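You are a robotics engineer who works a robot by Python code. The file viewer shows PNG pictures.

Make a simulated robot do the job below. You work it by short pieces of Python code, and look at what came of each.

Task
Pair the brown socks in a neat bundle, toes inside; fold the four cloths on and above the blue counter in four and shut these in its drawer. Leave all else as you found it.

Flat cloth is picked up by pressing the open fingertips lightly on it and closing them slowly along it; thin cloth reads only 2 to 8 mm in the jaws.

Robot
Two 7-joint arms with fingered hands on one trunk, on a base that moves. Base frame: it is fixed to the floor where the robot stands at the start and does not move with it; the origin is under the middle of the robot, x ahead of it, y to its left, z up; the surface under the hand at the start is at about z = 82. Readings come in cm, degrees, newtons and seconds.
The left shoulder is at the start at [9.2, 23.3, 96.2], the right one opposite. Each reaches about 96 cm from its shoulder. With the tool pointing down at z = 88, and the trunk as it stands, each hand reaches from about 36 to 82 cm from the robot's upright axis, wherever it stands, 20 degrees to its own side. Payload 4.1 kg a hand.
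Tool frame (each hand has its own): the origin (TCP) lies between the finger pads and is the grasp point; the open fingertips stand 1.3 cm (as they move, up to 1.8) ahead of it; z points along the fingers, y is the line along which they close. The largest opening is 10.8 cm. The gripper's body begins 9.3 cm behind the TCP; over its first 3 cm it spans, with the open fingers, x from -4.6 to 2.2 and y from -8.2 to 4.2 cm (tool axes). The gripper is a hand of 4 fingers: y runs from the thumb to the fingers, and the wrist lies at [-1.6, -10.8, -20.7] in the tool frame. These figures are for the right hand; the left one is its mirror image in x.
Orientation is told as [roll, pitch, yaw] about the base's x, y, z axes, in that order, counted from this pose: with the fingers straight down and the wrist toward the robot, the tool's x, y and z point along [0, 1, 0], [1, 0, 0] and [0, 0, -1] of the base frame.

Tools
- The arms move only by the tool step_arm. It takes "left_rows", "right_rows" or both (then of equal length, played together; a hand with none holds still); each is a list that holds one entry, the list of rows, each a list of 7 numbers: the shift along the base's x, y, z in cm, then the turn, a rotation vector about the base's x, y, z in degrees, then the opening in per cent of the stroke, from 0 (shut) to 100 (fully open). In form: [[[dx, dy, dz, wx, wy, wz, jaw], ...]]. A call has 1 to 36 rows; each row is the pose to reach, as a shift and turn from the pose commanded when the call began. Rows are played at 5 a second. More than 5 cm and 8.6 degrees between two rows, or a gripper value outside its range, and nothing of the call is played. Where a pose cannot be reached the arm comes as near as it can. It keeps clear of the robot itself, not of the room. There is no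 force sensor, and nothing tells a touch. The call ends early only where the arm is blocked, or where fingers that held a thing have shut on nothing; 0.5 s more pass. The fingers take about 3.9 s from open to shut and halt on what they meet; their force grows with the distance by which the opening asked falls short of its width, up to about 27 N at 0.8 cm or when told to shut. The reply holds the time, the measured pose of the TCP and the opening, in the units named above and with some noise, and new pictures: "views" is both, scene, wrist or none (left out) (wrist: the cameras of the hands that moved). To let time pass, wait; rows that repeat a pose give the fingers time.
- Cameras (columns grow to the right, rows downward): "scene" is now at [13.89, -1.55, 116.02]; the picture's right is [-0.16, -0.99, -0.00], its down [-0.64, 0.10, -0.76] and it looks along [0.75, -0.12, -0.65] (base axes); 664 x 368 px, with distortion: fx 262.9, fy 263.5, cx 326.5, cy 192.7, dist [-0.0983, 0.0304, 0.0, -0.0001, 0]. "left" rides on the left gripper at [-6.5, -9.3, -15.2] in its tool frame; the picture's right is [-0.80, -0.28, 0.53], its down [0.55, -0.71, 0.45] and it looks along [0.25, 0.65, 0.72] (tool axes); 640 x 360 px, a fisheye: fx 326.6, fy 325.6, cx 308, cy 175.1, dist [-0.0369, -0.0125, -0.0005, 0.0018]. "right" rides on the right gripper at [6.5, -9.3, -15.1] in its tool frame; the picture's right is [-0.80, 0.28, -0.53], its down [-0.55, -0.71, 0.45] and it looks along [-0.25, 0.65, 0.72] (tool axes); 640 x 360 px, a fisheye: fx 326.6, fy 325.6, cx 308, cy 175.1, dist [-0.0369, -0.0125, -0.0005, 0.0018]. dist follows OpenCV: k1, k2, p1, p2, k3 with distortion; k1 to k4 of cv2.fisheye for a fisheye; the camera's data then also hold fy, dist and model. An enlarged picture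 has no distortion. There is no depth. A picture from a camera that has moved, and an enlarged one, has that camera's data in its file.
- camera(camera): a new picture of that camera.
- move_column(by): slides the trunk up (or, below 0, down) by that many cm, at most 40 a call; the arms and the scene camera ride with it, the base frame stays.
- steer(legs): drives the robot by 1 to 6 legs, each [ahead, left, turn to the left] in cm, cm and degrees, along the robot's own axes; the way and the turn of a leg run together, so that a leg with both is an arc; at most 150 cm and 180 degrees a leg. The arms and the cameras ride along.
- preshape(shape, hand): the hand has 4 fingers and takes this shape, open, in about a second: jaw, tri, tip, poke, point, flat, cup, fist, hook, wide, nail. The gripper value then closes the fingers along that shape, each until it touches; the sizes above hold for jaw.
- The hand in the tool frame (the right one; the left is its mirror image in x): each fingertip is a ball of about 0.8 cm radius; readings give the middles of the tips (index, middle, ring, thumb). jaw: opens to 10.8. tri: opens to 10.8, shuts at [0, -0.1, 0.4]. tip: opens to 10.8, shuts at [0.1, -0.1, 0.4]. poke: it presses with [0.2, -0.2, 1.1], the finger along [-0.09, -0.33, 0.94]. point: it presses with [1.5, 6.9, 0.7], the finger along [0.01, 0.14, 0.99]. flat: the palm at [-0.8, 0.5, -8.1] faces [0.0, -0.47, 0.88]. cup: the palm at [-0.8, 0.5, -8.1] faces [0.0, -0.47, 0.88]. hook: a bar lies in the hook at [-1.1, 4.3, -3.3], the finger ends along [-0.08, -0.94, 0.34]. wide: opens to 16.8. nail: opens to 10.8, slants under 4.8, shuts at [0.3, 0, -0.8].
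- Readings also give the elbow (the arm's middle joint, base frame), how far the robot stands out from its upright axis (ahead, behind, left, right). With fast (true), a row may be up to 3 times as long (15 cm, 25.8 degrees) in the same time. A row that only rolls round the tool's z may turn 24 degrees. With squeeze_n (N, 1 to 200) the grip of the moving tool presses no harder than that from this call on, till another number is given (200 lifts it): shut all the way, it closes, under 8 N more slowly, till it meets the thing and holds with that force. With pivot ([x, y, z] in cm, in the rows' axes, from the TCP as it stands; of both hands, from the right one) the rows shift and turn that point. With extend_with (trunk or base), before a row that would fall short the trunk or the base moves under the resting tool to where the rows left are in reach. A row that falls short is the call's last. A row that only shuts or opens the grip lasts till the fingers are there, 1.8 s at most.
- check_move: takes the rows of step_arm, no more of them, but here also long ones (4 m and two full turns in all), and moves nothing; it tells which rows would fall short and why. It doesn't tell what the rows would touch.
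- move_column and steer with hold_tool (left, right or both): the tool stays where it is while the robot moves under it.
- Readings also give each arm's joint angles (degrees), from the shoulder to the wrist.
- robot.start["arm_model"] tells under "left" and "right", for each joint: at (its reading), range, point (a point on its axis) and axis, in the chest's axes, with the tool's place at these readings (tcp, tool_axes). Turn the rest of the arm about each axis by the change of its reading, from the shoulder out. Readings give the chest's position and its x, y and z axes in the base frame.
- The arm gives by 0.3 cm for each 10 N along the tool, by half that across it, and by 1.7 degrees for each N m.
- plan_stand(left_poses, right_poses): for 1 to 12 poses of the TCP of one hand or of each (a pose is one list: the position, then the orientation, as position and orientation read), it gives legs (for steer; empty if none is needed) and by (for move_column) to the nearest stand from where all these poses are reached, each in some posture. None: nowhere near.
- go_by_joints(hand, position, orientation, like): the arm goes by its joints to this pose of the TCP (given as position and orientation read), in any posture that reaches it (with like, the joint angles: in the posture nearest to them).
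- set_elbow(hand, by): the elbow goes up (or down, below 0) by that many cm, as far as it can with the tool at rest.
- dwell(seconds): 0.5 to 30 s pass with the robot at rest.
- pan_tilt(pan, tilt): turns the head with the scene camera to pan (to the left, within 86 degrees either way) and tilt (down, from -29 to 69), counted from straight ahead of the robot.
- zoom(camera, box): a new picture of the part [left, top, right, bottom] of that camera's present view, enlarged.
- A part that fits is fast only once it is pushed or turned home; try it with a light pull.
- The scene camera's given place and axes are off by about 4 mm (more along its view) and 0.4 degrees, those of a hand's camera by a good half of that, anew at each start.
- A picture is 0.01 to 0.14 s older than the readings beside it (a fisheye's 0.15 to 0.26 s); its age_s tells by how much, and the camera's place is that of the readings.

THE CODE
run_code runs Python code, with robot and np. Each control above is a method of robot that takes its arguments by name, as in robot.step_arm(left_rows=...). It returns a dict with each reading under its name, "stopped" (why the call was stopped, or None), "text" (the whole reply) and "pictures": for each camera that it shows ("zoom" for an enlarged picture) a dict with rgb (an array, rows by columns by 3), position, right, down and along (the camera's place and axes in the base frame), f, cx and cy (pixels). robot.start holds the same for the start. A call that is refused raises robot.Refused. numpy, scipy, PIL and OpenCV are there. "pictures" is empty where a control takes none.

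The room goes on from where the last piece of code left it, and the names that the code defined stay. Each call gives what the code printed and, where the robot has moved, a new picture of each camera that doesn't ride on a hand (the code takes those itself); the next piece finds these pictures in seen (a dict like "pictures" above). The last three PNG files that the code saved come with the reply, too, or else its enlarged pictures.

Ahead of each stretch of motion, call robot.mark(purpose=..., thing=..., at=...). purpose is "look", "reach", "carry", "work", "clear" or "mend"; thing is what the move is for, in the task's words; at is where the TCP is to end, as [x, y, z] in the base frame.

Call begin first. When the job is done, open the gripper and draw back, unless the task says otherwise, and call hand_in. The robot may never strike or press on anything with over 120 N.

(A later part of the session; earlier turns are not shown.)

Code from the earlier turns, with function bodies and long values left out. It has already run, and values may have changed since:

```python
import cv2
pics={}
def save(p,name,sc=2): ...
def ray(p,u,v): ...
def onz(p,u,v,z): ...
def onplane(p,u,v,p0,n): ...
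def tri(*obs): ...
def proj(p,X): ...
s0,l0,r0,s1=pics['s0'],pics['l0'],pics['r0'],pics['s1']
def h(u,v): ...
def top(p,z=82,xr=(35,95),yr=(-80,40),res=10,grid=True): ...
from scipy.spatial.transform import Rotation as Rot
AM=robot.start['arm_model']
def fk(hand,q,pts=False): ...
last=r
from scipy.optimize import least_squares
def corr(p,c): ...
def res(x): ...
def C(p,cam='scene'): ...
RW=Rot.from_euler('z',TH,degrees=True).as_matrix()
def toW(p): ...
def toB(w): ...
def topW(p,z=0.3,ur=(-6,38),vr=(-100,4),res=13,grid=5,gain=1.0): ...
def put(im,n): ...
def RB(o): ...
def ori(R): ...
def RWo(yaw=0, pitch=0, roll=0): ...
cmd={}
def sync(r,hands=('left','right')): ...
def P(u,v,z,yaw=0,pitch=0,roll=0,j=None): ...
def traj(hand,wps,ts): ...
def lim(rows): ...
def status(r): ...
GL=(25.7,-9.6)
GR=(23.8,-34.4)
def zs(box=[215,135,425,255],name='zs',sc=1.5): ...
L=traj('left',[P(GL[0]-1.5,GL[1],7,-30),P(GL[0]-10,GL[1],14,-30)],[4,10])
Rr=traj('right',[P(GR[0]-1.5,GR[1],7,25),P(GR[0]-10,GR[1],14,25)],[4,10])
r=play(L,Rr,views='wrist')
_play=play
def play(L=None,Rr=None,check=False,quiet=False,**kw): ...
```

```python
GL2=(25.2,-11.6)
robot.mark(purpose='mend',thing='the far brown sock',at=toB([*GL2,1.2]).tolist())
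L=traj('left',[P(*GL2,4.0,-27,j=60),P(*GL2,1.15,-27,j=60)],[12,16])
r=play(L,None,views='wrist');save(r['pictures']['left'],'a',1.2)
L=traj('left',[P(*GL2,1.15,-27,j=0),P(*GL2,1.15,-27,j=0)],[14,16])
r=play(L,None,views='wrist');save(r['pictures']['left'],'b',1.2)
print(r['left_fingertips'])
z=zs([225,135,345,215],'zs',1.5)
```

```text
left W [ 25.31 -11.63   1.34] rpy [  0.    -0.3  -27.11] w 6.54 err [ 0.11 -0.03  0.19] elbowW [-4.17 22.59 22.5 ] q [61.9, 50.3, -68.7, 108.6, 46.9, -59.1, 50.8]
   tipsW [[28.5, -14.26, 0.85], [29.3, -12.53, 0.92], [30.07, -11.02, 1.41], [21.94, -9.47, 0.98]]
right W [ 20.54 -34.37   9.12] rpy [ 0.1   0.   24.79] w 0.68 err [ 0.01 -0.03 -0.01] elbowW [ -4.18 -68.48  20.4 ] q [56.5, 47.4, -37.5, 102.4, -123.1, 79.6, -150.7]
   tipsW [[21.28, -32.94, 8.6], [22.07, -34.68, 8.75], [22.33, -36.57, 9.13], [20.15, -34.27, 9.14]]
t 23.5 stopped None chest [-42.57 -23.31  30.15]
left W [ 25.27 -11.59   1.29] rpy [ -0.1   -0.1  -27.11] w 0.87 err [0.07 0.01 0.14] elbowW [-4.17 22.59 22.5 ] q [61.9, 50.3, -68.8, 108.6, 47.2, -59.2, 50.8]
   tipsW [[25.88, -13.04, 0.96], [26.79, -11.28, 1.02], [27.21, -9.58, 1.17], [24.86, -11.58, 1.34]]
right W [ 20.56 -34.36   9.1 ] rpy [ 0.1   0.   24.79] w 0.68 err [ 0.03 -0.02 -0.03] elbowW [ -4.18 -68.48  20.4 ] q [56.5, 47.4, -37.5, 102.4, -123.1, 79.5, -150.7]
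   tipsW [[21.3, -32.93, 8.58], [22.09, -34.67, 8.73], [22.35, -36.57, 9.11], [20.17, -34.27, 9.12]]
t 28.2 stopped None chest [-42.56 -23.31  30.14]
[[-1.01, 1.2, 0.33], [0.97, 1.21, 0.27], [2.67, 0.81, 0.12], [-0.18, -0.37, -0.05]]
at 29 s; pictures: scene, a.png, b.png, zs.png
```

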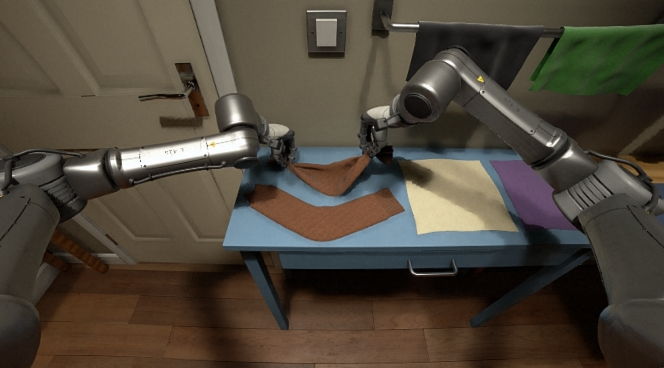

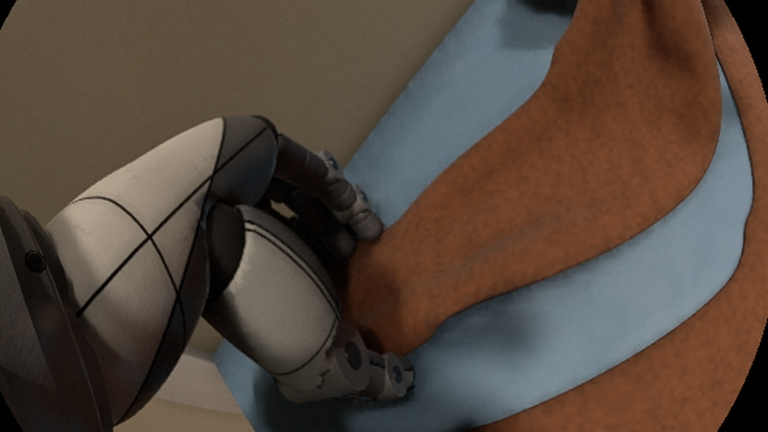

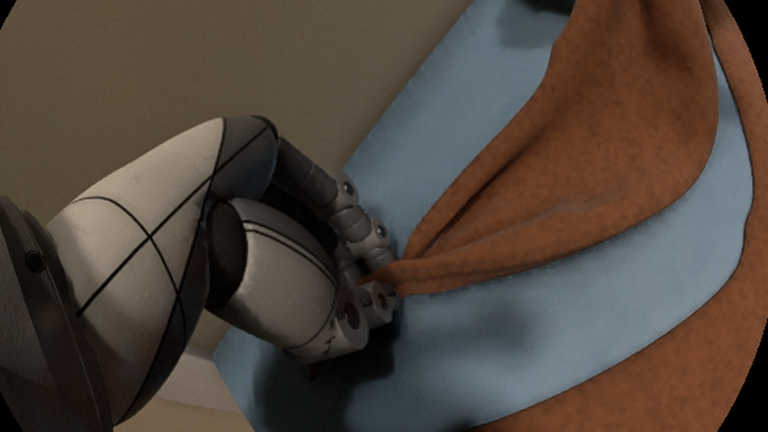

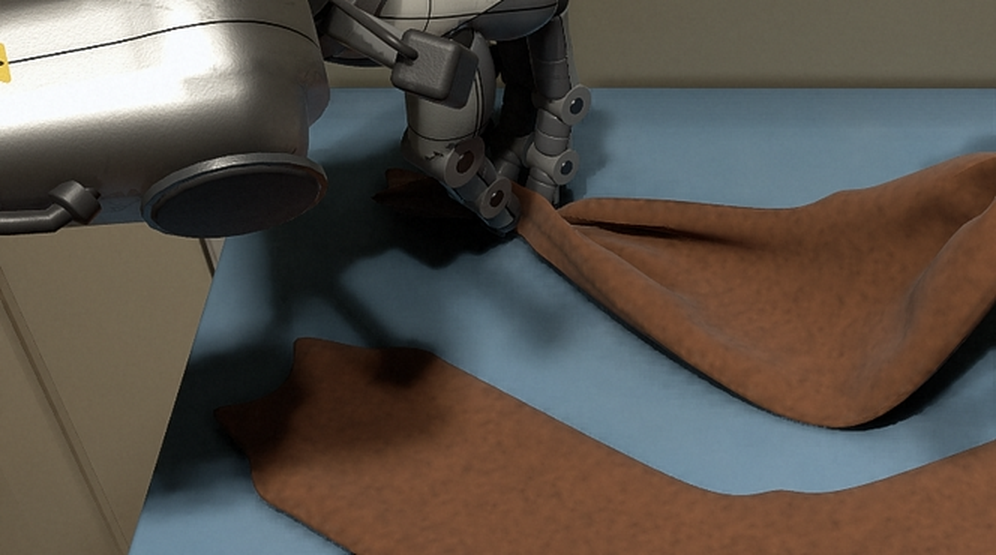

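```python
robot.mark(purpose='carry',thing='the far brown sock',at=toB([13.35,-8.05,2]).tolist())
L=traj('left',[P(24,-10.5,6,-28),P(20,-8.8,12,-30),P(15,-8.8,13,-30)],[4,8,12]);Rr=traj('right',[P(20.5,-34.35,9.5,25),P(17.2,-34.2,12,25),P(12.2,-34.2,13,25)],[4,8,12])
r=play(L,Rr,views='wrist')
for k in ('left','right'): pics[k]=r['pictures'][k];save(pics[k],k,1.2)
z=zs([200,110,440,260])
```

```text
left W [15.03 -8.81 12.95] rpy [ -0.1   -0.3  -29.81] w 0.65 err [ 0.03 -0.01 -0.05] elbowW [-8.59 28.91 30.3 ] q [66.7, 65.8, -62.2, 132.7, 57.9, -67.4, 56.0]
   tipsW [[15.47, -10.22, 12.58], [16.53, -8.47, 12.57], [16.91, -6.78, 12.77], [14.65, -8.83, 12.88]]
right W [ 12.22 -34.16  12.94] rpy [ 0.1  -0.1  24.79] w 0.68 err [ 0.02  0.04 -0.06] elbowW [ -5.09 -70.47  22.2 ] q [57.1, 51.4, -34.8, 118.2, -119.9, 88.1, -139.6]
   tipsW [[12.96, -32.73, 12.42], [13.75, -34.47, 12.57], [14.01, -36.37, 12.95], [11.83, -34.07, 12.96]]
t 32.8 stopped None chest [-42.58 -23.28  30.21]
at 34 s; pictures: scene, left.png, right.png, zs.png
```

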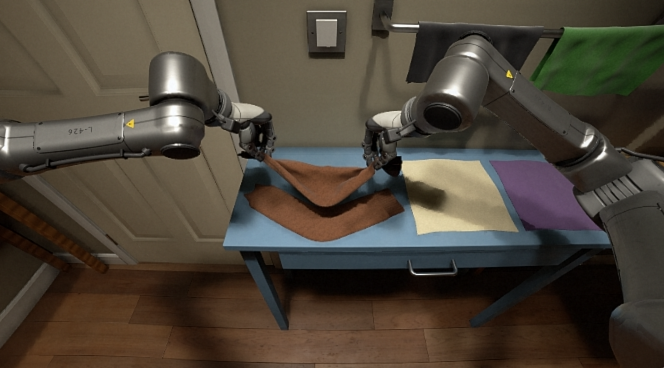

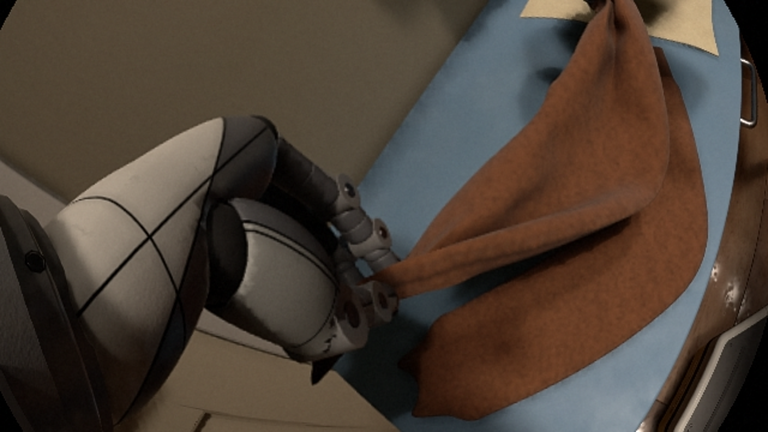

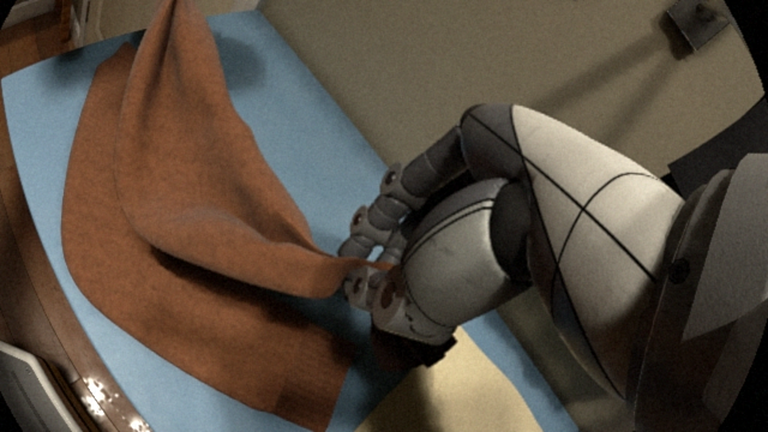

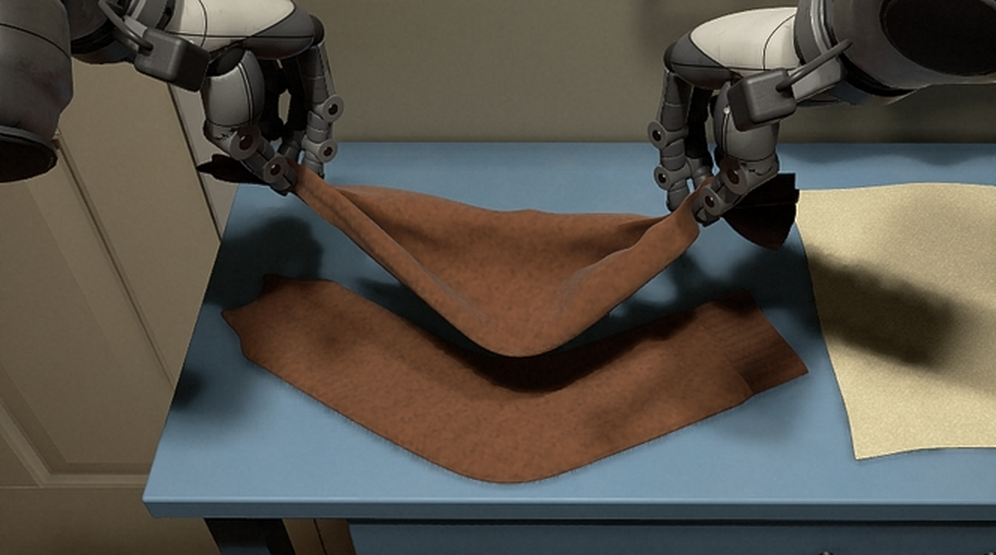

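```python
def hs(u,v,s): return ((u+.5)/s-.5,(v+.5)/s-.5)
x,e=tri((C(pics['zs']),*hs(515,356,1.5)),(C(pics['right'],'right'),*hs(124,215,1.2)),(C(pics['left'],'left'),*hs(662,190,1.2)))
print(toW(x),e)
x,e=tri((C(pics['zs']),*hs(530,210,1.5)),(C(pics['right'],'right'),*hs(248,125,1.2)),(C(pics['left'],'left'),*hs(530,124,1.2)))
print(toW(x),e)
```

```text
[  5.88 -22.64   6.27] [0.26, 0.15, 0.24]
[ 14.88 -22.67   9.62] [0.99, 0.43, 0.67]
at 34 s; pictures: none, as the robot has not moved
```

```python
W=[(10.2,10.4),(9.0,7.7),(10.6,4.8),(11.95,1.8)];ts=[4,7,10,14]
vl=[-8.8,-8.7,-8.4,-8.15];vr=[-34.2,-34.2,-34.3,-34.4]
L=traj('left',[P(u+1.4,v,z,-30) for (u,z),v in zip(W,vl)],ts);Rr=traj('right',[P(u-1.4,v,z,25) for (u,z),v in zip(W,vr)],ts)
play(L,Rr,check=True)
r=play(L,Rr,views='wrist')
for k in ('left','right'): pics[k]=r['pictures'][k];save(pics[k],k,1.2)
z=zs([215,135,425,255])
```

```text
[(np.float64(1.3), np.float64(0.0)), (np.float64(1.3), np.float64(0.0))] ['every row is in reach', 'left fingertips at the last pose, as now bent (base frame): [[54.0, 24.9, 83.4], [54.7, 26.8, 83.4], [54.9, 28.5, 83.7], [52.9, 26.2, 83.7]]', 'right fingertips at the last pose, as now bent (base frame): [[55.0, 1.4, 83.2], [56.0, -0.2, 83.3], [56.5, -2.0, 83.7], [54.1, -0.1, 83.7]]']
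left W [13.41 -8.18  1.78] rpy [ -0.2   -0.2  -29.81] w 0.65 err [ 0.06 -0.03 -0.02] elbowW [-10.54  29.4   23.2 ] q [54.1, 62.7, -68.2, 131.5, 40.1, -62.1, 58.1]
   tipsW [[13.85, -9.58, 1.41], [14.91, -7.84, 1.4], [15.29, -6.14, 1.59], [13.04, -8.19, 1.71]]
right W [ 10.58 -34.39   1.79] rpy [ 0.1   0.   24.79] w 0.65 err [ 0.03  0.01 -0.01] elbowW [ -8.7  -71.66  16.3 ] q [46.1, 50.8, -41.0, 120.6, -131.4, 79.3, -138.7]
   tipsW [[11.32, -32.95, 1.27], [12.05, -34.83, 1.41], [12.37, -36.59, 1.8], [10.19, -34.29, 1.81]]
t 39.4 stopped None chest [-42.63 -23.28  30.11]
at 40 s; pictures: scene, left.png, right.png, zs.png
```

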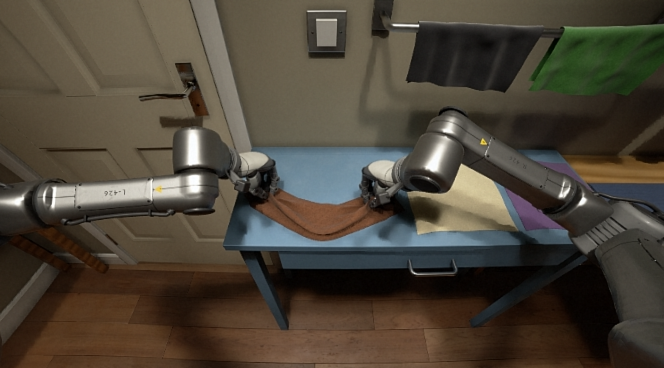

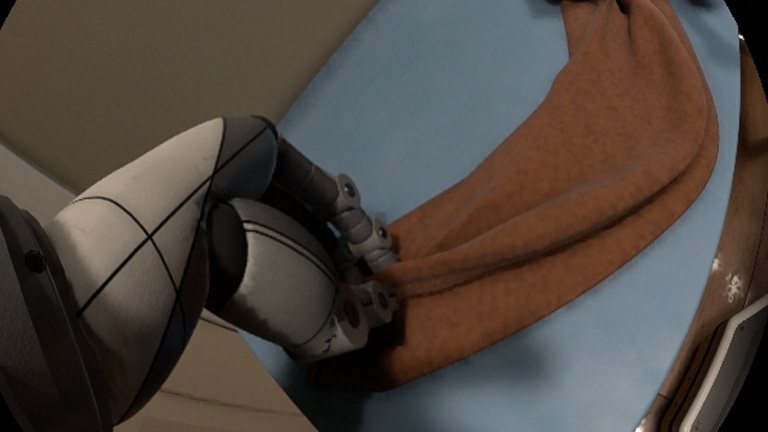

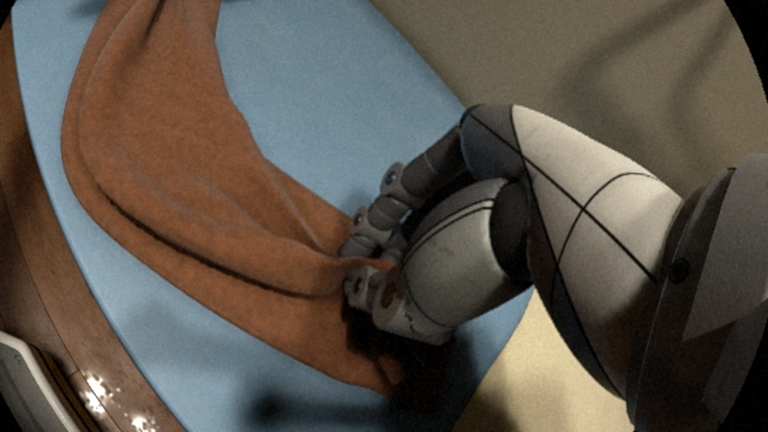

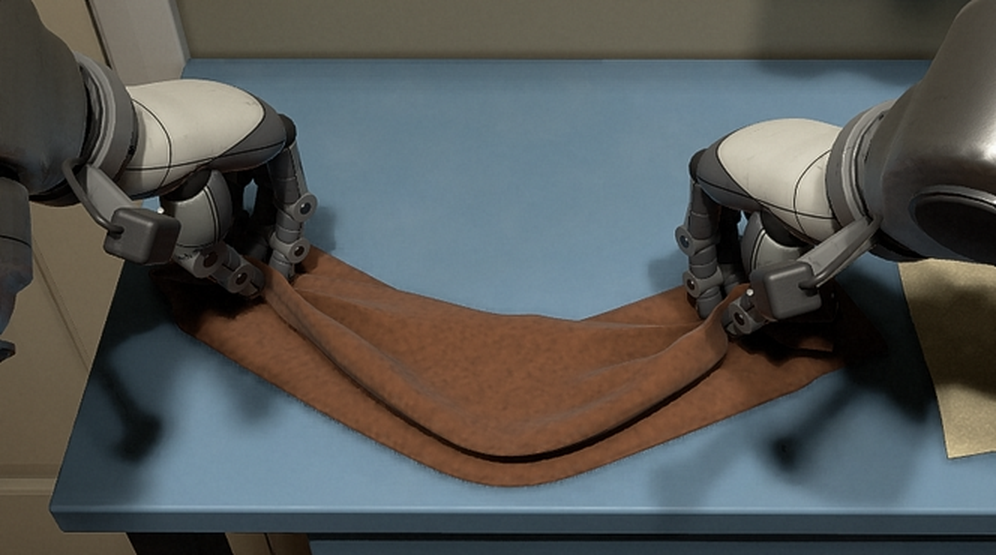

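```python
robot.mark(purpose='clear',thing='the far brown sock',at=toB([13.2,-8.15,9]).tolist())
L=traj('left',[P(13.2,-8.15,1.55,-30,j=4),P(13.2,-8.15,1.55,-30,j=58),P(13.2,-8.15,1.6,-30,j=62)],[2,14,15]);Rr=traj('right',[P(10.4,-34.4,1.55,25,j=4),P(10.4,-34.4,1.55,25,j=56),P(10.4,-34.4,1.6,25,j=60)],[2,14,15])
r=play(L,Rr,views='wrist')
for k in ('left','right'): pics[k]=r['pictures'][k];save(pics[k],k,1.2)
z=zs([215,135,425,255])
```

```text
left W [13.28 -8.12  1.64] rpy [ -0.1   -0.3  -29.81] w 6.95 err [0.08 0.03 0.04] elbowW [-10.62  29.51  23.  ] q [53.7, 62.8, -68.2, 131.6, 39.7, -62.0, 58.1]
   tipsW [[16.59, -10.9, 1.26], [17.52, -9.39, 1.2], [18.29, -7.75, 1.56], [9.97, -5.7, 1.36]]
right W [ 10.42 -34.37   1.55] rpy [ 0.1   0.   24.79] w 6.73 err [ 0.02  0.03 -0.05] elbowW [ -8.81 -71.74  16.1 ] q [45.8, 50.8, -41.2, 120.8, -131.7, 79.1, -138.6]
   tipsW [[13.9, -31.89, 1.14], [14.56, -33.42, 1.14], [15.32, -35.32, 1.51], [6.98, -36.36, 1.26]]
t 45.5 stopped None chest [-42.63 -23.28  30.11]
at 46 s; pictures: scene, left.png, right.png, zs.png
```

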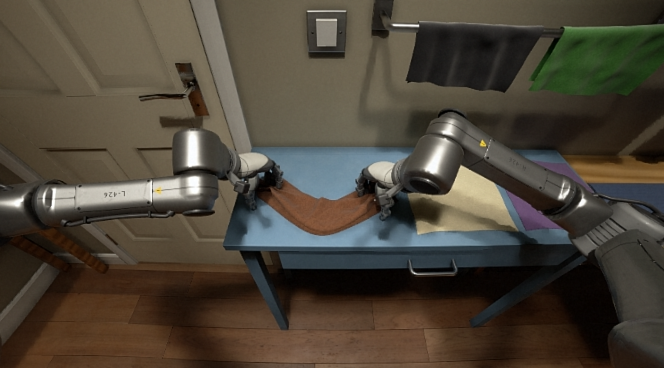

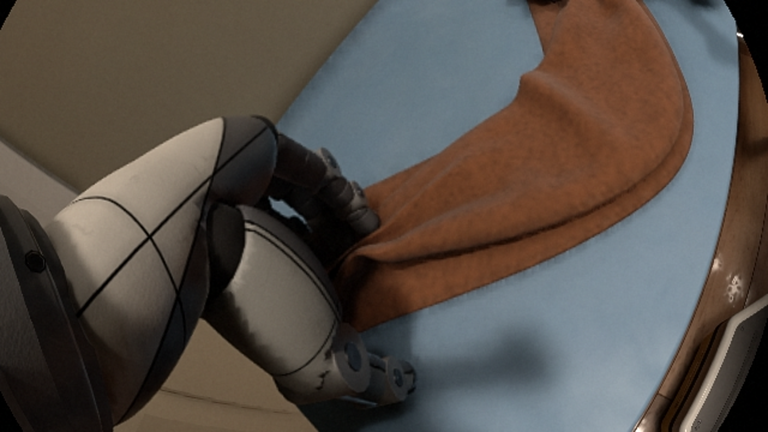

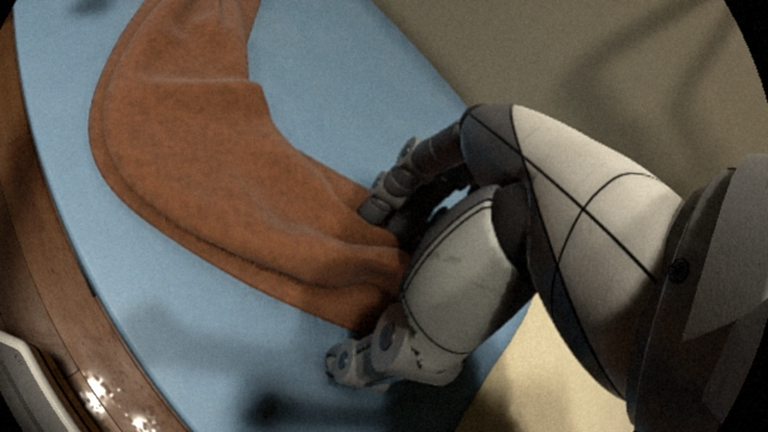

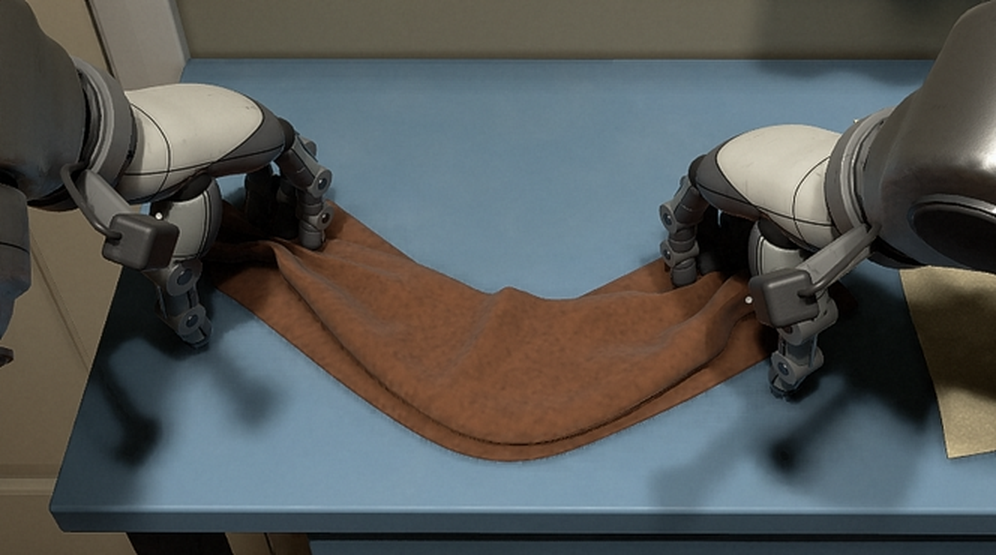

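```python
L=traj('left',[P(13.0,-7.8,6,-32),P(12,-3,13,-45)],[3,7]);Rr=traj('right',[P(10.3,-34.7,6,27),P(10,-42,13,35)],[3,7])
play(L,Rr,check=True)
r=play(L,Rr,views='wrist')
for k in ('left','right'): pics[k]=r['pictures'][k]
z=zs([215,135,425,255])
put(topW(z,1.0,ur=(-2,30),vr=(-48,3),res=22,gain=1.4),'top')
```

```text
[(np.float64(2.6), np.float64(4.04)), (np.float64(3.09), np.float64(2.43))] ['every row is in reach', 'left fingertips at the last pose, as now bent (base frame): [[54.2, 27.9, 94.6], [55.3, 29.4, 94.5], [56.2, 31.0, 94.9], [48.2, 33.9, 94.7]]', 'right fingertips at the last pose, as now bent (base frame): [[57.5, -4.3, 94.5], [58.7, -5.5, 94.5], [59.8, -7.0, 94.9], [52.4, -10.8, 94.6]]']
left W [12.06 -3.02 12.99] rpy [ -0.3    0.   -45.01] w 6.76 err [ 0.06 -0.02 -0.01] elbowW [-15.19  33.52  34.2 ] q [65.7, 79.1, -62.5, 134.5, 73.8, -52.6, 31.2]
   tipsW [[14.26, -6.53, 12.61], [15.82, -5.25, 12.44], [16.99, -3.97, 12.88], [9.5, 0.19, 12.73]]
right W [ 10.06 -42.03  12.96] rpy [ 0.   -0.3  34.99] w 6.54 err [ 0.06 -0.03 -0.04] elbowW [-12.66 -77.95  24.  ] q [47.9, 66.0, -29.6, 119.3, -106.2, 75.3, -158.2]
   tipsW [[12.82, -39.07, 12.59], [13.99, -40.5, 12.46], [15.04, -42.09, 12.95], [7.02, -44.6, 12.65]]
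t 47.8 stopped None chest [-42.64 -23.29  30.08]
at 48 s; pictures: scene, zs.png, top.png
```

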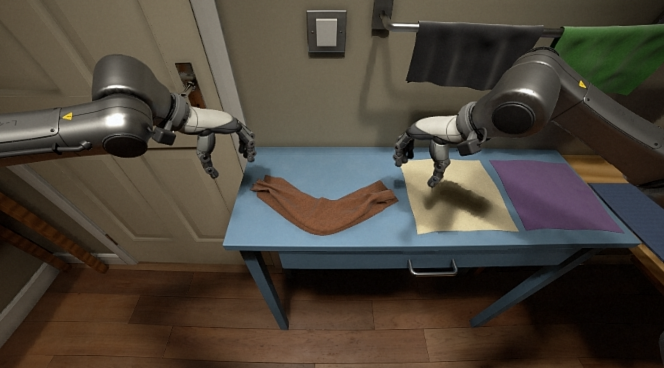

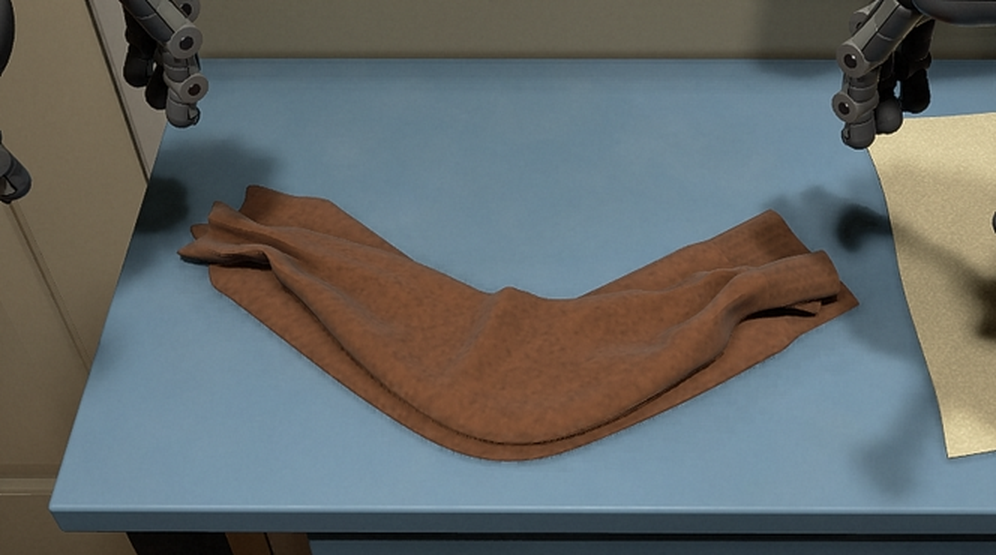

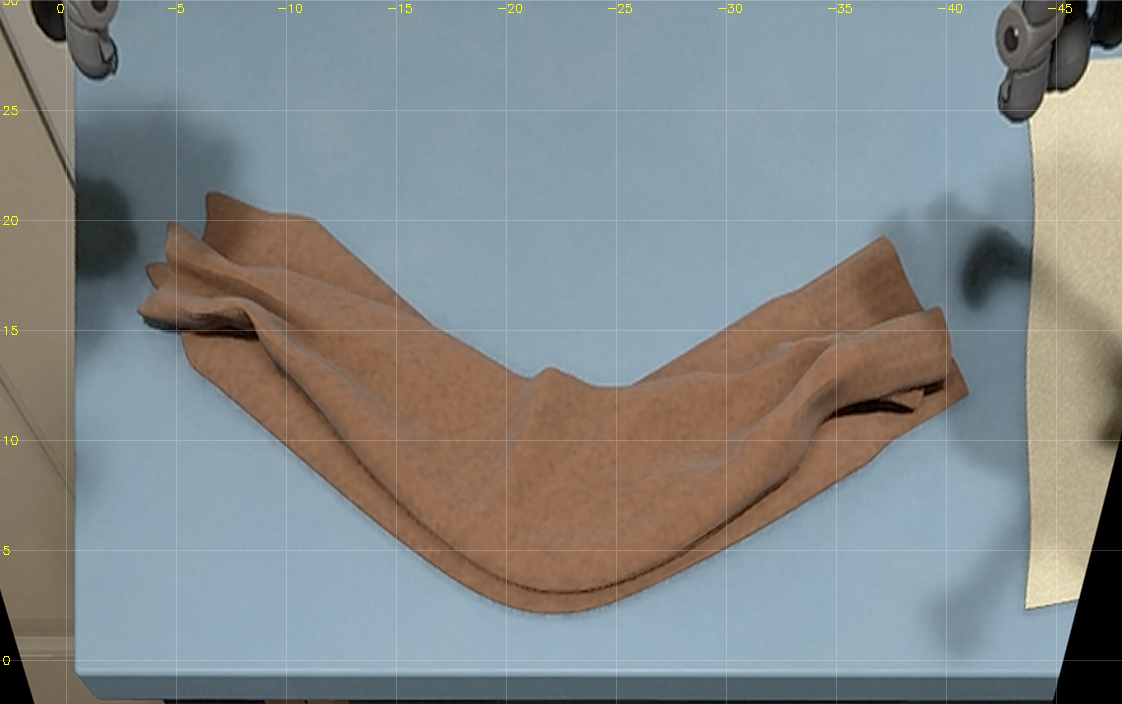

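```python
z=zs([360,170,410,215],'za',1.3)
z=zs([245,165,295,210],'zb',1.3)
a=robot.zoom(camera='right',box=[130,130,330,300])['pictures']['zoom'];b=robot.zoom(camera='left',box=[300,130,500,300])['pictures']['zoom']
def g(im,gain=1.5): return (255*(im/255.)**(1/gain)).astype(np.uint8)
def side(ims,name,H=560,gain=1.3):
    o=[cv2.resize(i,(int(i.shape[1]*H/i.shape[0]),H),interpolation=cv2.INTER_CUBIC) for i in ims]
    put(g(np.hstack(o),gain),name)
side([pics['za']['rgb'],a['rgb']],'a');side([pics['zb']['rgb'],b['rgb']],'b')
import os
for f in ('za.png','zb.png'): os.remove(f)
```

```text
at 48 s; pictures: a.png, b.png
```

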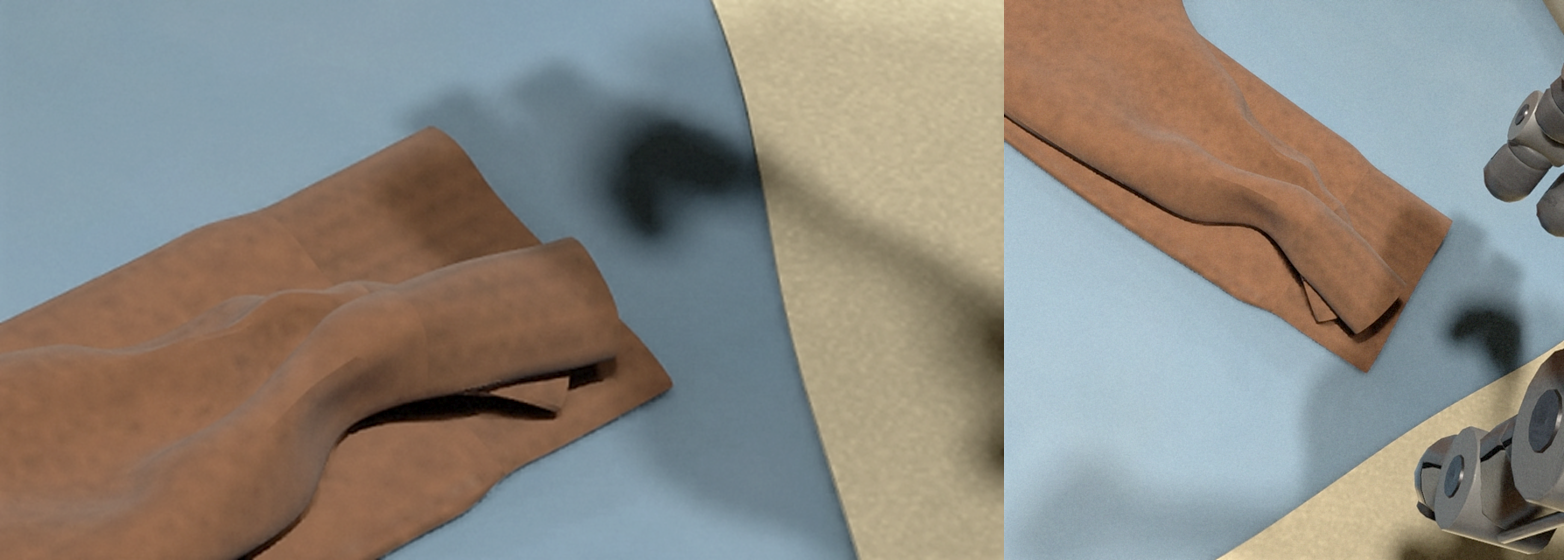

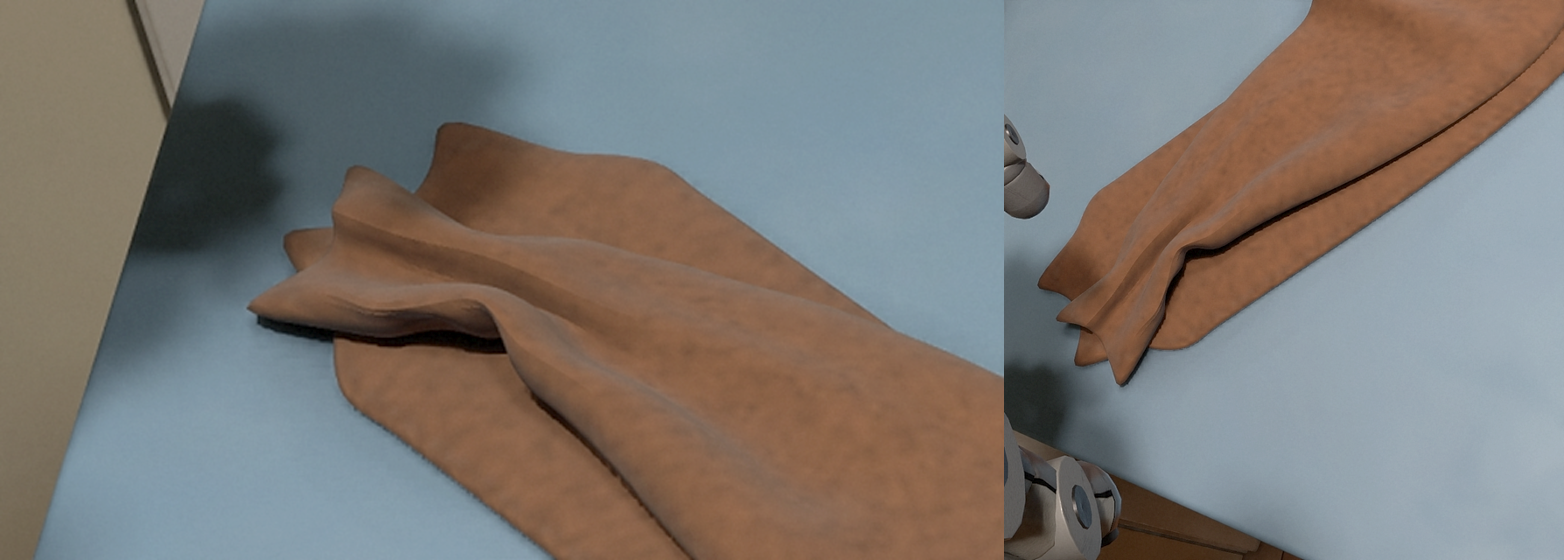

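```python
def chk(hand,wps,n=None):
    p0,Rr,j=cmd[hand];rows=[]
    for w in wps: rows.append(list(np.array(w[0])-p0)+list(Rot.from_matrix(w[1]@Rr.T).as_rotvec(degrees=True))+[j])
    t=robot.check_move(**{hand+'_rows':[np.round(rows,2).tolist()]})['text']
    return [l for l in t.split('\n') if 'fingertips' not in l]
for y in (50,20,-90,-110,-130): print('L',y,chk('left',[P(17,-8,8,y),P(17,-8,1.3,y)]))
for y in (50,70,90,116): print('R',y,chk('right',[P(12,-25,8,y),P(12,-25,1.3,y)]))
def chestT(r=None):
    r=r or last
    return np.array(r['chest position']),np.array(r['chest axes']).T
def ik(hand,pos,R,q0,chest=None,w=0.02,qpref=None):
    cp,cR=chest or chestT();pl=cR.T@(np.array(pos)-cp);Rl=cR.T@R
    rg=np.array(AM[hand]['range']);q0=np.clip(q0,rg[:,0]+1,rg[:,1]-1);qp=np.array(q0 if qpref is None else qpref,float)
    def f(q):
        t,Rq=fk(hand,q)
        return np.r_[t-pl,0.3*Rot.from_matrix(Rq@Rl.T).as_rotvec(degrees=True),w*0.1*(q-qp)*np.array([1,1,1,.3,.3,.3,.3])]
    s=least_squares(f,q0,bounds=(rg[:,0],rg[:,1]))
    t,Rq,Pp=fk(hand,s.x,True)
    return s.x,np.linalg.norm(s.fun[:6]),toW(Pp@cR.T+cp)
for y in (50,0,-40,-90,-110,-130):
    q,e,Pp=ik('left',*P(17,-8,1.3,y)[:2],last['left_joint angles']);print('L',y,q,round(e,2),Pp[3],Pp[5])
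for y in (-20,0,50,90,116):
    q,e,Pp=ik('right',*P(12,-25,1.3,y)[:2],[50,60,-60,120,60,-60,30]);print('Rflip',y,q,round(e,2),Pp[3],Pp[5])
    q,e,Pp=ik('right',*P(12,-25,1.3,y)[:2],last['right_joint angles']);print('R',y,q,round(e,2),Pp[3],Pp[5])
```

```text
L 50 ['every row is in reach']
L 20 ['every row is in reach']
L -90 ['every row is in reach']
L -110 ['every row is in reach']
L -130 ['every row is in reach']
R 50 ['every row is in reach']
R 70 ['right hand would fall short: row 1, 2 (row 1: joint 7 at its end (1 is at the shoulder); short by 5.8 cm and 11.0 degrees; another posture of the arm reaches the last pose; with extend_with the robot looks for a place from which the rows are in reach)']
R 90 ['right hand would fall short: row 1, 2 (row 1: joint 7 at its end (1 is at the shoulder); short by 12.2 cm and 37.0 degrees; another posture of the arm reaches the last pose; with extend_with the robot looks for a place from which the rows are in reach)']
R 116 ['right hand would fall short: row 1, 2 (row 1: joint 7 at its end (1 is at the shoulder); short by 14.5 cm and 66.0 degrees; another posture of the arm reaches the last pose; with extend_with the robot looks for a place from which the rows are in reach)']
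L 50 [  65.73   42.03  -74.69  118.57   46.89 -113.99  133.3 ] 0.0 [-1.07 17.53 21.8 ] [  8.81 -15.25  22.  ]
L 0 [ 59.55  54.97 -73.55 126.06  33.74 -80.77  87.52] 0.0 [-6.27 25.39 22.48] [ 6.18 -6.38 22.  ]
L -40 [ 58.94  62.28 -70.98 122.62  50.9  -51.74  42.  ] 0.0 [-8.95 28.75 24.91] [ 9.75  0.19 21.99]
L -90 [ 64.6   58.53 -65.5  105.97 104.16 -55.98 -38.14] 0.0 [-6.08 26.28 26.63] [18.61  2.82 22.  ]
L -110 [ 66.61  53.5  -63.77  96.76 114.18 -69.39 -61.31] 0.0 [-3.87 23.55 26.21] [22.22  1.61 22.  ]
L -130 [ 68.79  47.89 -63.2   88.62 117.82 -83.35 -79.64] 0.0 [-1.68 20.27 25.82] [25.19 -0.75 22.  ]
Rflip -20 [  59.75   28.28  -71.3   122.69   31.45 -115.    111.17] 0.0 [ -0.42 -56.17  14.97] [  1.28 -22.82  22.  ]
R -20 [  58.81   26.67  -51.21  110.79 -151.02  115.    -92.5 ] 0.0 [ -0.23 -55.56  15.03] [  1.27 -22.82  21.99]
Rflip 0 [  55.92   32.69  -68.78  125.92   27.2  -102.53   90.93] 0.0 [ -2.09 -59.59  13.99] [  1.19 -26.62  22.  ]
R 0 [  53.23   29.83  -45.8   114.6  -150.22  103.72 -113.17] 0.0 [ -2.36 -58.66  12.85] [  1.17 -26.62  21.99]
Rflip 50 [ 54.66  44.23 -63.92 125.54  45.48 -67.08  40.69] 0.0 [ -4.25 -66.51  16.96] [  6.3  -34.33  22.  ]
R 50 [  50.24   39.2   -43.78  106.96 -122.42   71.83 -166.07] 0.0 [ -4.66 -64.74  14.04] [  6.28 -34.33  21.99]
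Rflip 90 [ 59.3   44.68 -59.59 115.15  82.74 -60.83 -14.13] 0.0 [ -2.73 -66.01  19.83] [ 13.63 -35.82  22.  ]
R 90 [ 117.27   32.42 -131.92   99.78 -164.    -18.93  -94.16] 0.0 [  0.49 -48.75  50.13] [ 13.62 -35.83  21.99]
Rflip 116 [ 62.63  39.81 -57.04 104.31 100.91 -72.68 -46.34] 0.0 [ -0.71 -62.7   20.4 ] [ 18.21 -34.02  21.99]
R 116 [ 117.01   26.   -135.3    88.55 -164.    -41.25 -112.5 ] 0.0 [  1.15 -44.81  48.9 ] [ 18.2  -34.02  21.99]
at 48 s; pictures: scene
```

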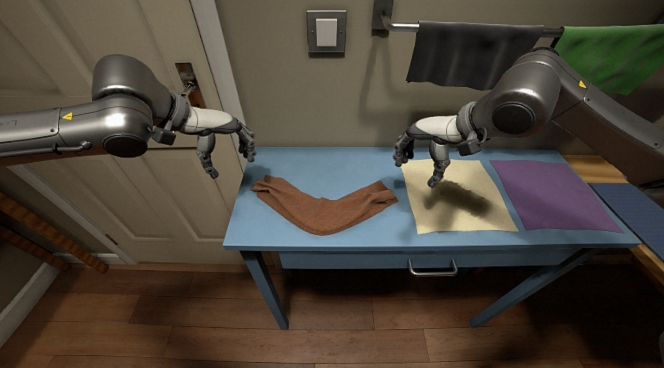

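```python
def frames(hand,q,chest):
    m=AM[hand];T=np.eye(4);Pp=[];Ax=[]
    for i in range(7):
        a=np.array(m['axis'][i]);a/=np.linalg.norm(a); p=np.array(m['point'][i])
        Pp.append(T[:3,:3]@p+T[:3,3]);Ax.append(T[:3,:3]@a)
        R=Rot.from_rotvec(a*np.radians(q[i]-m['at'][i])).as_matrix()
        Ti=np.eye(4);Ti[:3,:3]=R;Ti[:3,3]=p-R@p;T=T@Ti
    cp,cR=chest
    return np.array(Pp)@cR.T+cp,np.array(Ax)@cR.T
def drawarm(p,r,name):
    im=cv2.resize(g(p['rgb'],1.4),None,fx=2,fy=2,interpolation=cv2.INTER_CUBIC)
    for hnd in ('left','right'):
        Pp,Ax=frames(hnd,r[hnd+'_joint angles'],chestT(r))
        for s in range(-12,13,3):
            uv=proj(C(p),Pp[5]+s*Ax[5])[0]*2;cv2.circle(im,tuple(uv.astype(int)),3,(255,0,0),-1);cv2.putText(im,str(s),tuple((uv+4).astype(int)),0,.45,(255,255,0),1)
        for s in (3,6,9,12):
            d=Pp[6]-Pp[5];d/=np.linalg.norm(d)
            uv=proj(C(p),Pp[5]+s*d)[0]*2;cv2.circle(im,tuple(uv.astype(int)),3,(0,255,0),-1)
        print(hnd,'dist',np.linalg.norm(Pp[5]-p['position']),'axis6 W',Ax[5]@RW)
    put(im,name)
drawarm(s1,robot.start,'a');drawarm(robot.camera(camera='scene')['pictures']['scene'],last,'b')
```

```text
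left dist 39.941601271778715 axis6 W [-0.8   0.04 -0.6 ]
right dist 47.23730850048108 axis6 W [-0.25  0.92 -0.29]
left dist 48.57747150719836 axis6 W [-0.9  -0.31 -0.31]
right dist 44.27220223006128 axis6 W [-0.77  0.59 -0.23]
at 48 s; pictures: a.png, b.png
```

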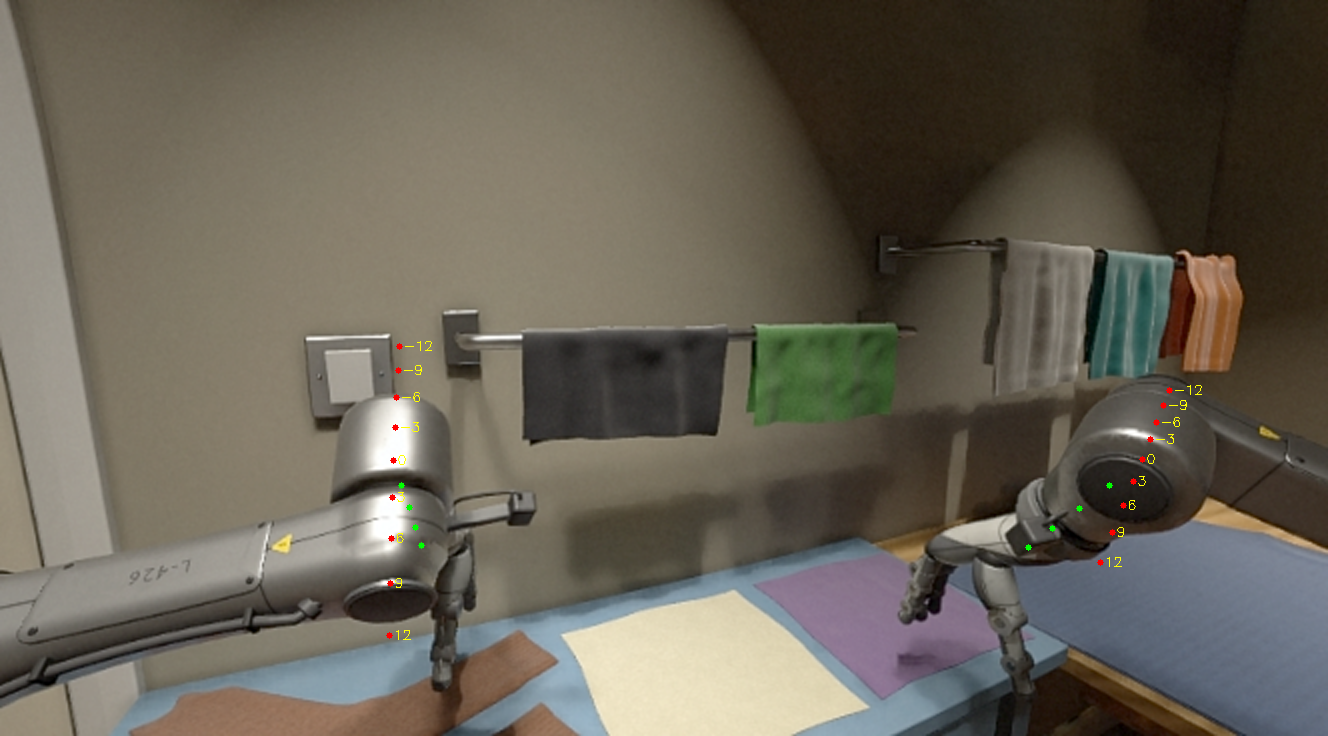

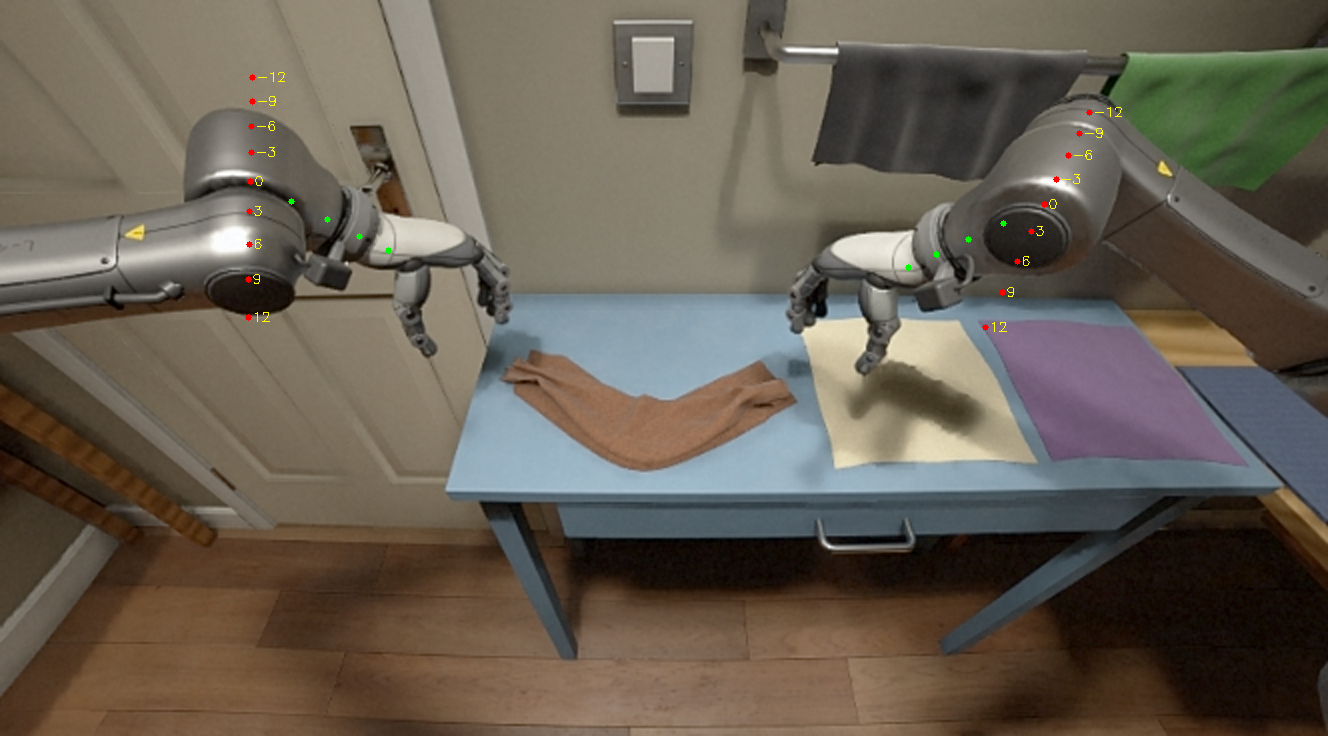

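```python
def spheres(hand,q,chest=None):
    chest=chest or chestT();Pp,Ax=frames(hand,q,chest);sg=1 if hand=='left' else -1
    t,R=fk(hand,q);t=chest[1]@t+chest[0];R=chest[1]@R
    S=[];a=Ax[5]*sg;w=Pp[5]
    for s in (-2,1,4,6.5): S.append((w+s*a,5.0,'wrist'))
    for f in np.linspace(0,1,7): S.append((Pp[3]*(1-f)+(w+5.5*a)*f,5.5-f,'forearm'))
    for f in np.linspace(0.2,1,5): S.append((Pp[1]*(1-f)+Pp[3]*f,6.5,'upper'))
    for loc,rad,n in (([-1.6,-7.5,-16.3],4.2,'flange'),([-1.4,-4,-12],3.6,'palm'),([-1.2,0,-9.5],3.4,'palm'),([1,3.2,-7],1.5,'knuckle'),([-3.3,3.2,-7],1.5,'knuckle'),([6.5,-9.3,-15.1],2.3,'cam'),([6.3,-10.3,-16.5],2.3,'cam'),([0,-3.5,-5],2.2,'thumb'),([0,0,0],1.0,'tcp'),([-2.8,1,0],1.0,'tcp')):
        l=np.array(loc)*[-sg,1,1];S.append((t+R@l,rad,n))
    return [(toW(c),r_,n) for c,r_,n in S]
RAIL=dict(u=24.3,z=36.5,v0=-33,v1=-101);HANG=[(-39.5,-63),(-67,-93)]
def clear(hand,q,chest=None):
    S=spheres(hand,q,chest);o={}
    def up(k,d,n):
        if k not in o or d<o[k][0]: o[k]=(round(float(d),1),n)
    for c,r_,n in S:
        up('wall',(32.5 if c[1]>-30 else 34.3)-c[0]-r_,n)
        dv=max(c[1]-RAIL['v0'],RAIL['v1']-c[1],0)
        up('rail',np.linalg.norm([c[0]-RAIL['u'],dv,c[2]-RAIL['z']])-1-r_,n)
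        for a,b in HANG:
            up('hang',np.linalg.norm([max(abs(c[0]-RAIL['u'])-1.3,0),max(c[1]-a,b-c[1],0),max(24.4-c[2],c[2]-37.5,0)])-r_,n)
        if n!='tcp': up('top',np.linalg.norm([max(-c[0],0),max(c[1],0),max(c[2],0)])-r_,n)
    return o
def pre(hand,wps,q=None,chest=None,show=True):
    q=last[hand+'_joint angles'] if q is None else q;Q=[]
    for w in wps:
        q,e,Pp=ik(hand,w[0],w[1],q,chest);Q.append(q)
        if show: print(hand[0],np.round(q).astype(int),round(e,1),clear(hand,q,chest))
    return Q
def between(qa,qb,chest=None):
    A_=spheres('left',qa,chest);B_=spheres('right',qb,chest)
    return min((round(float(np.linalg.norm(a[0]-b[0])-a[1]-b[1]),1),a[2],b[2]) for a in A_ for b in B_)
G=(16.5,-7.2);Y=-126
wp=[P(14.5,-4.5,11,-90,j=68),P(*G,4.5,Y,-2.5,j=72)]
pre('left',wp+[P(*G,1.3,Y,-2.5)])
L=traj('left',wp,[7,14]);play(L,None,check=True)
robot.mark(purpose='reach',thing='the toes of the brown socks',at=toB([*G,1.3]).tolist())
r=play(L,None,views='wrist');pics['left']=r['pictures']['left'];print(clear('left',r['left_joint angles']))
def overlay(p,pts,name,sc=1.5,gain=1.4):
    im=cv2.resize(g(p['rgb'],gain),None,fx=sc,fy=sc,interpolation=cv2.INTER_CUBIC)
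    for x in pts:
        uv=(proj(p,toB(x))[0]+.5)*sc-.5;cv2.circle(im,tuple(np.round(uv).astype(int)),4,(0,255,0),1)
    if name: put(im,name)
    return im
def tipsW(hand,r=None):
    r=r or last;return toW(np.array(r[hand+'_fingertips'])@RB(r[hand+'_orientation']).T+np.array(r[hand+'_position']))
t=tipsW('left');t[:,2]=0.5
overlay(C(pics['left'],'left'),t,'a');z=zs([225,145,325,225]);overlay(z,t,'zs')
```

```text
l [ 69  68 -60 112 113 -62 -36] 0.0 {'wall': (9.8, 'wrist'), 'rail': (29.4, 'palm'), 'hang': (31.4, 'knuckle'), 'top': (13.8, 'thumb')}
l [ 70  52 -62  91 122 -82 -77] 0.0 {'wall': (1.6, 'wrist'), 'rail': (26.4, 'wrist'), 'hang': (29.8, 'knuckle'), 'top': (7.1, 'thumb')}
l [ 68  50 -64  89 121 -81 -79] 0.0 {'wall': (1.6, 'wrist'), 'rail': (27.2, 'wrist'), 'hang': (31.2, 'knuckle'), 'top': (3.9, 'thumb')}
[(np.float64(1.32), np.float64(7.86))] ['every row is in reach', 'left fingertips at the last pose, as now bent (base frame): [[53.6, 24.4, 86.2], [55.3, 23.4, 86.1], [56.9, 22.7, 86.5], [58.6, 31.1, 86.0]]']
left W [16.51 -7.24  4.48] rpy [   0.2    -2.7  -125.91] w 7.83 err [ 0.01 -0.04 -0.02] elbowW [-3.01 22.22 26.8 ] q [67.9, 51.6, -58.9, 91.8, 120.7, -83.5, -75.3]
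   tipsW [[13.08, -10.55, 4.32], [14.7, -11.61, 4.31], [16.03, -12.61, 4.53], [19.56, -3.73, 3.98]]
right W [ 10.   -42.06  12.92] rpy [ 0.   -0.3  34.99] w 6.54 err [ 0.   -0.06 -0.08] elbowW [-12.66 -77.95  23.7 ] q [47.3, 65.6, -28.8, 119.6, -106.6, 75.9, -158.2]
   tipsW [[12.77, -39.1, 12.55], [13.94, -40.53, 12.42], [14.99, -42.12, 12.91], [6.97, -44.63, 12.61]]
t 51.1 stopped None chest [-42.55 -23.35  30.15]
{'wall': (1.8, 'wrist'), 'rail': (26.8, 'wrist'), 'hang': (29.9, 'knuckle'), 'top': (7.3, 'thumb')}
at 51 s; pictures: scene, a.png, zs.png
```

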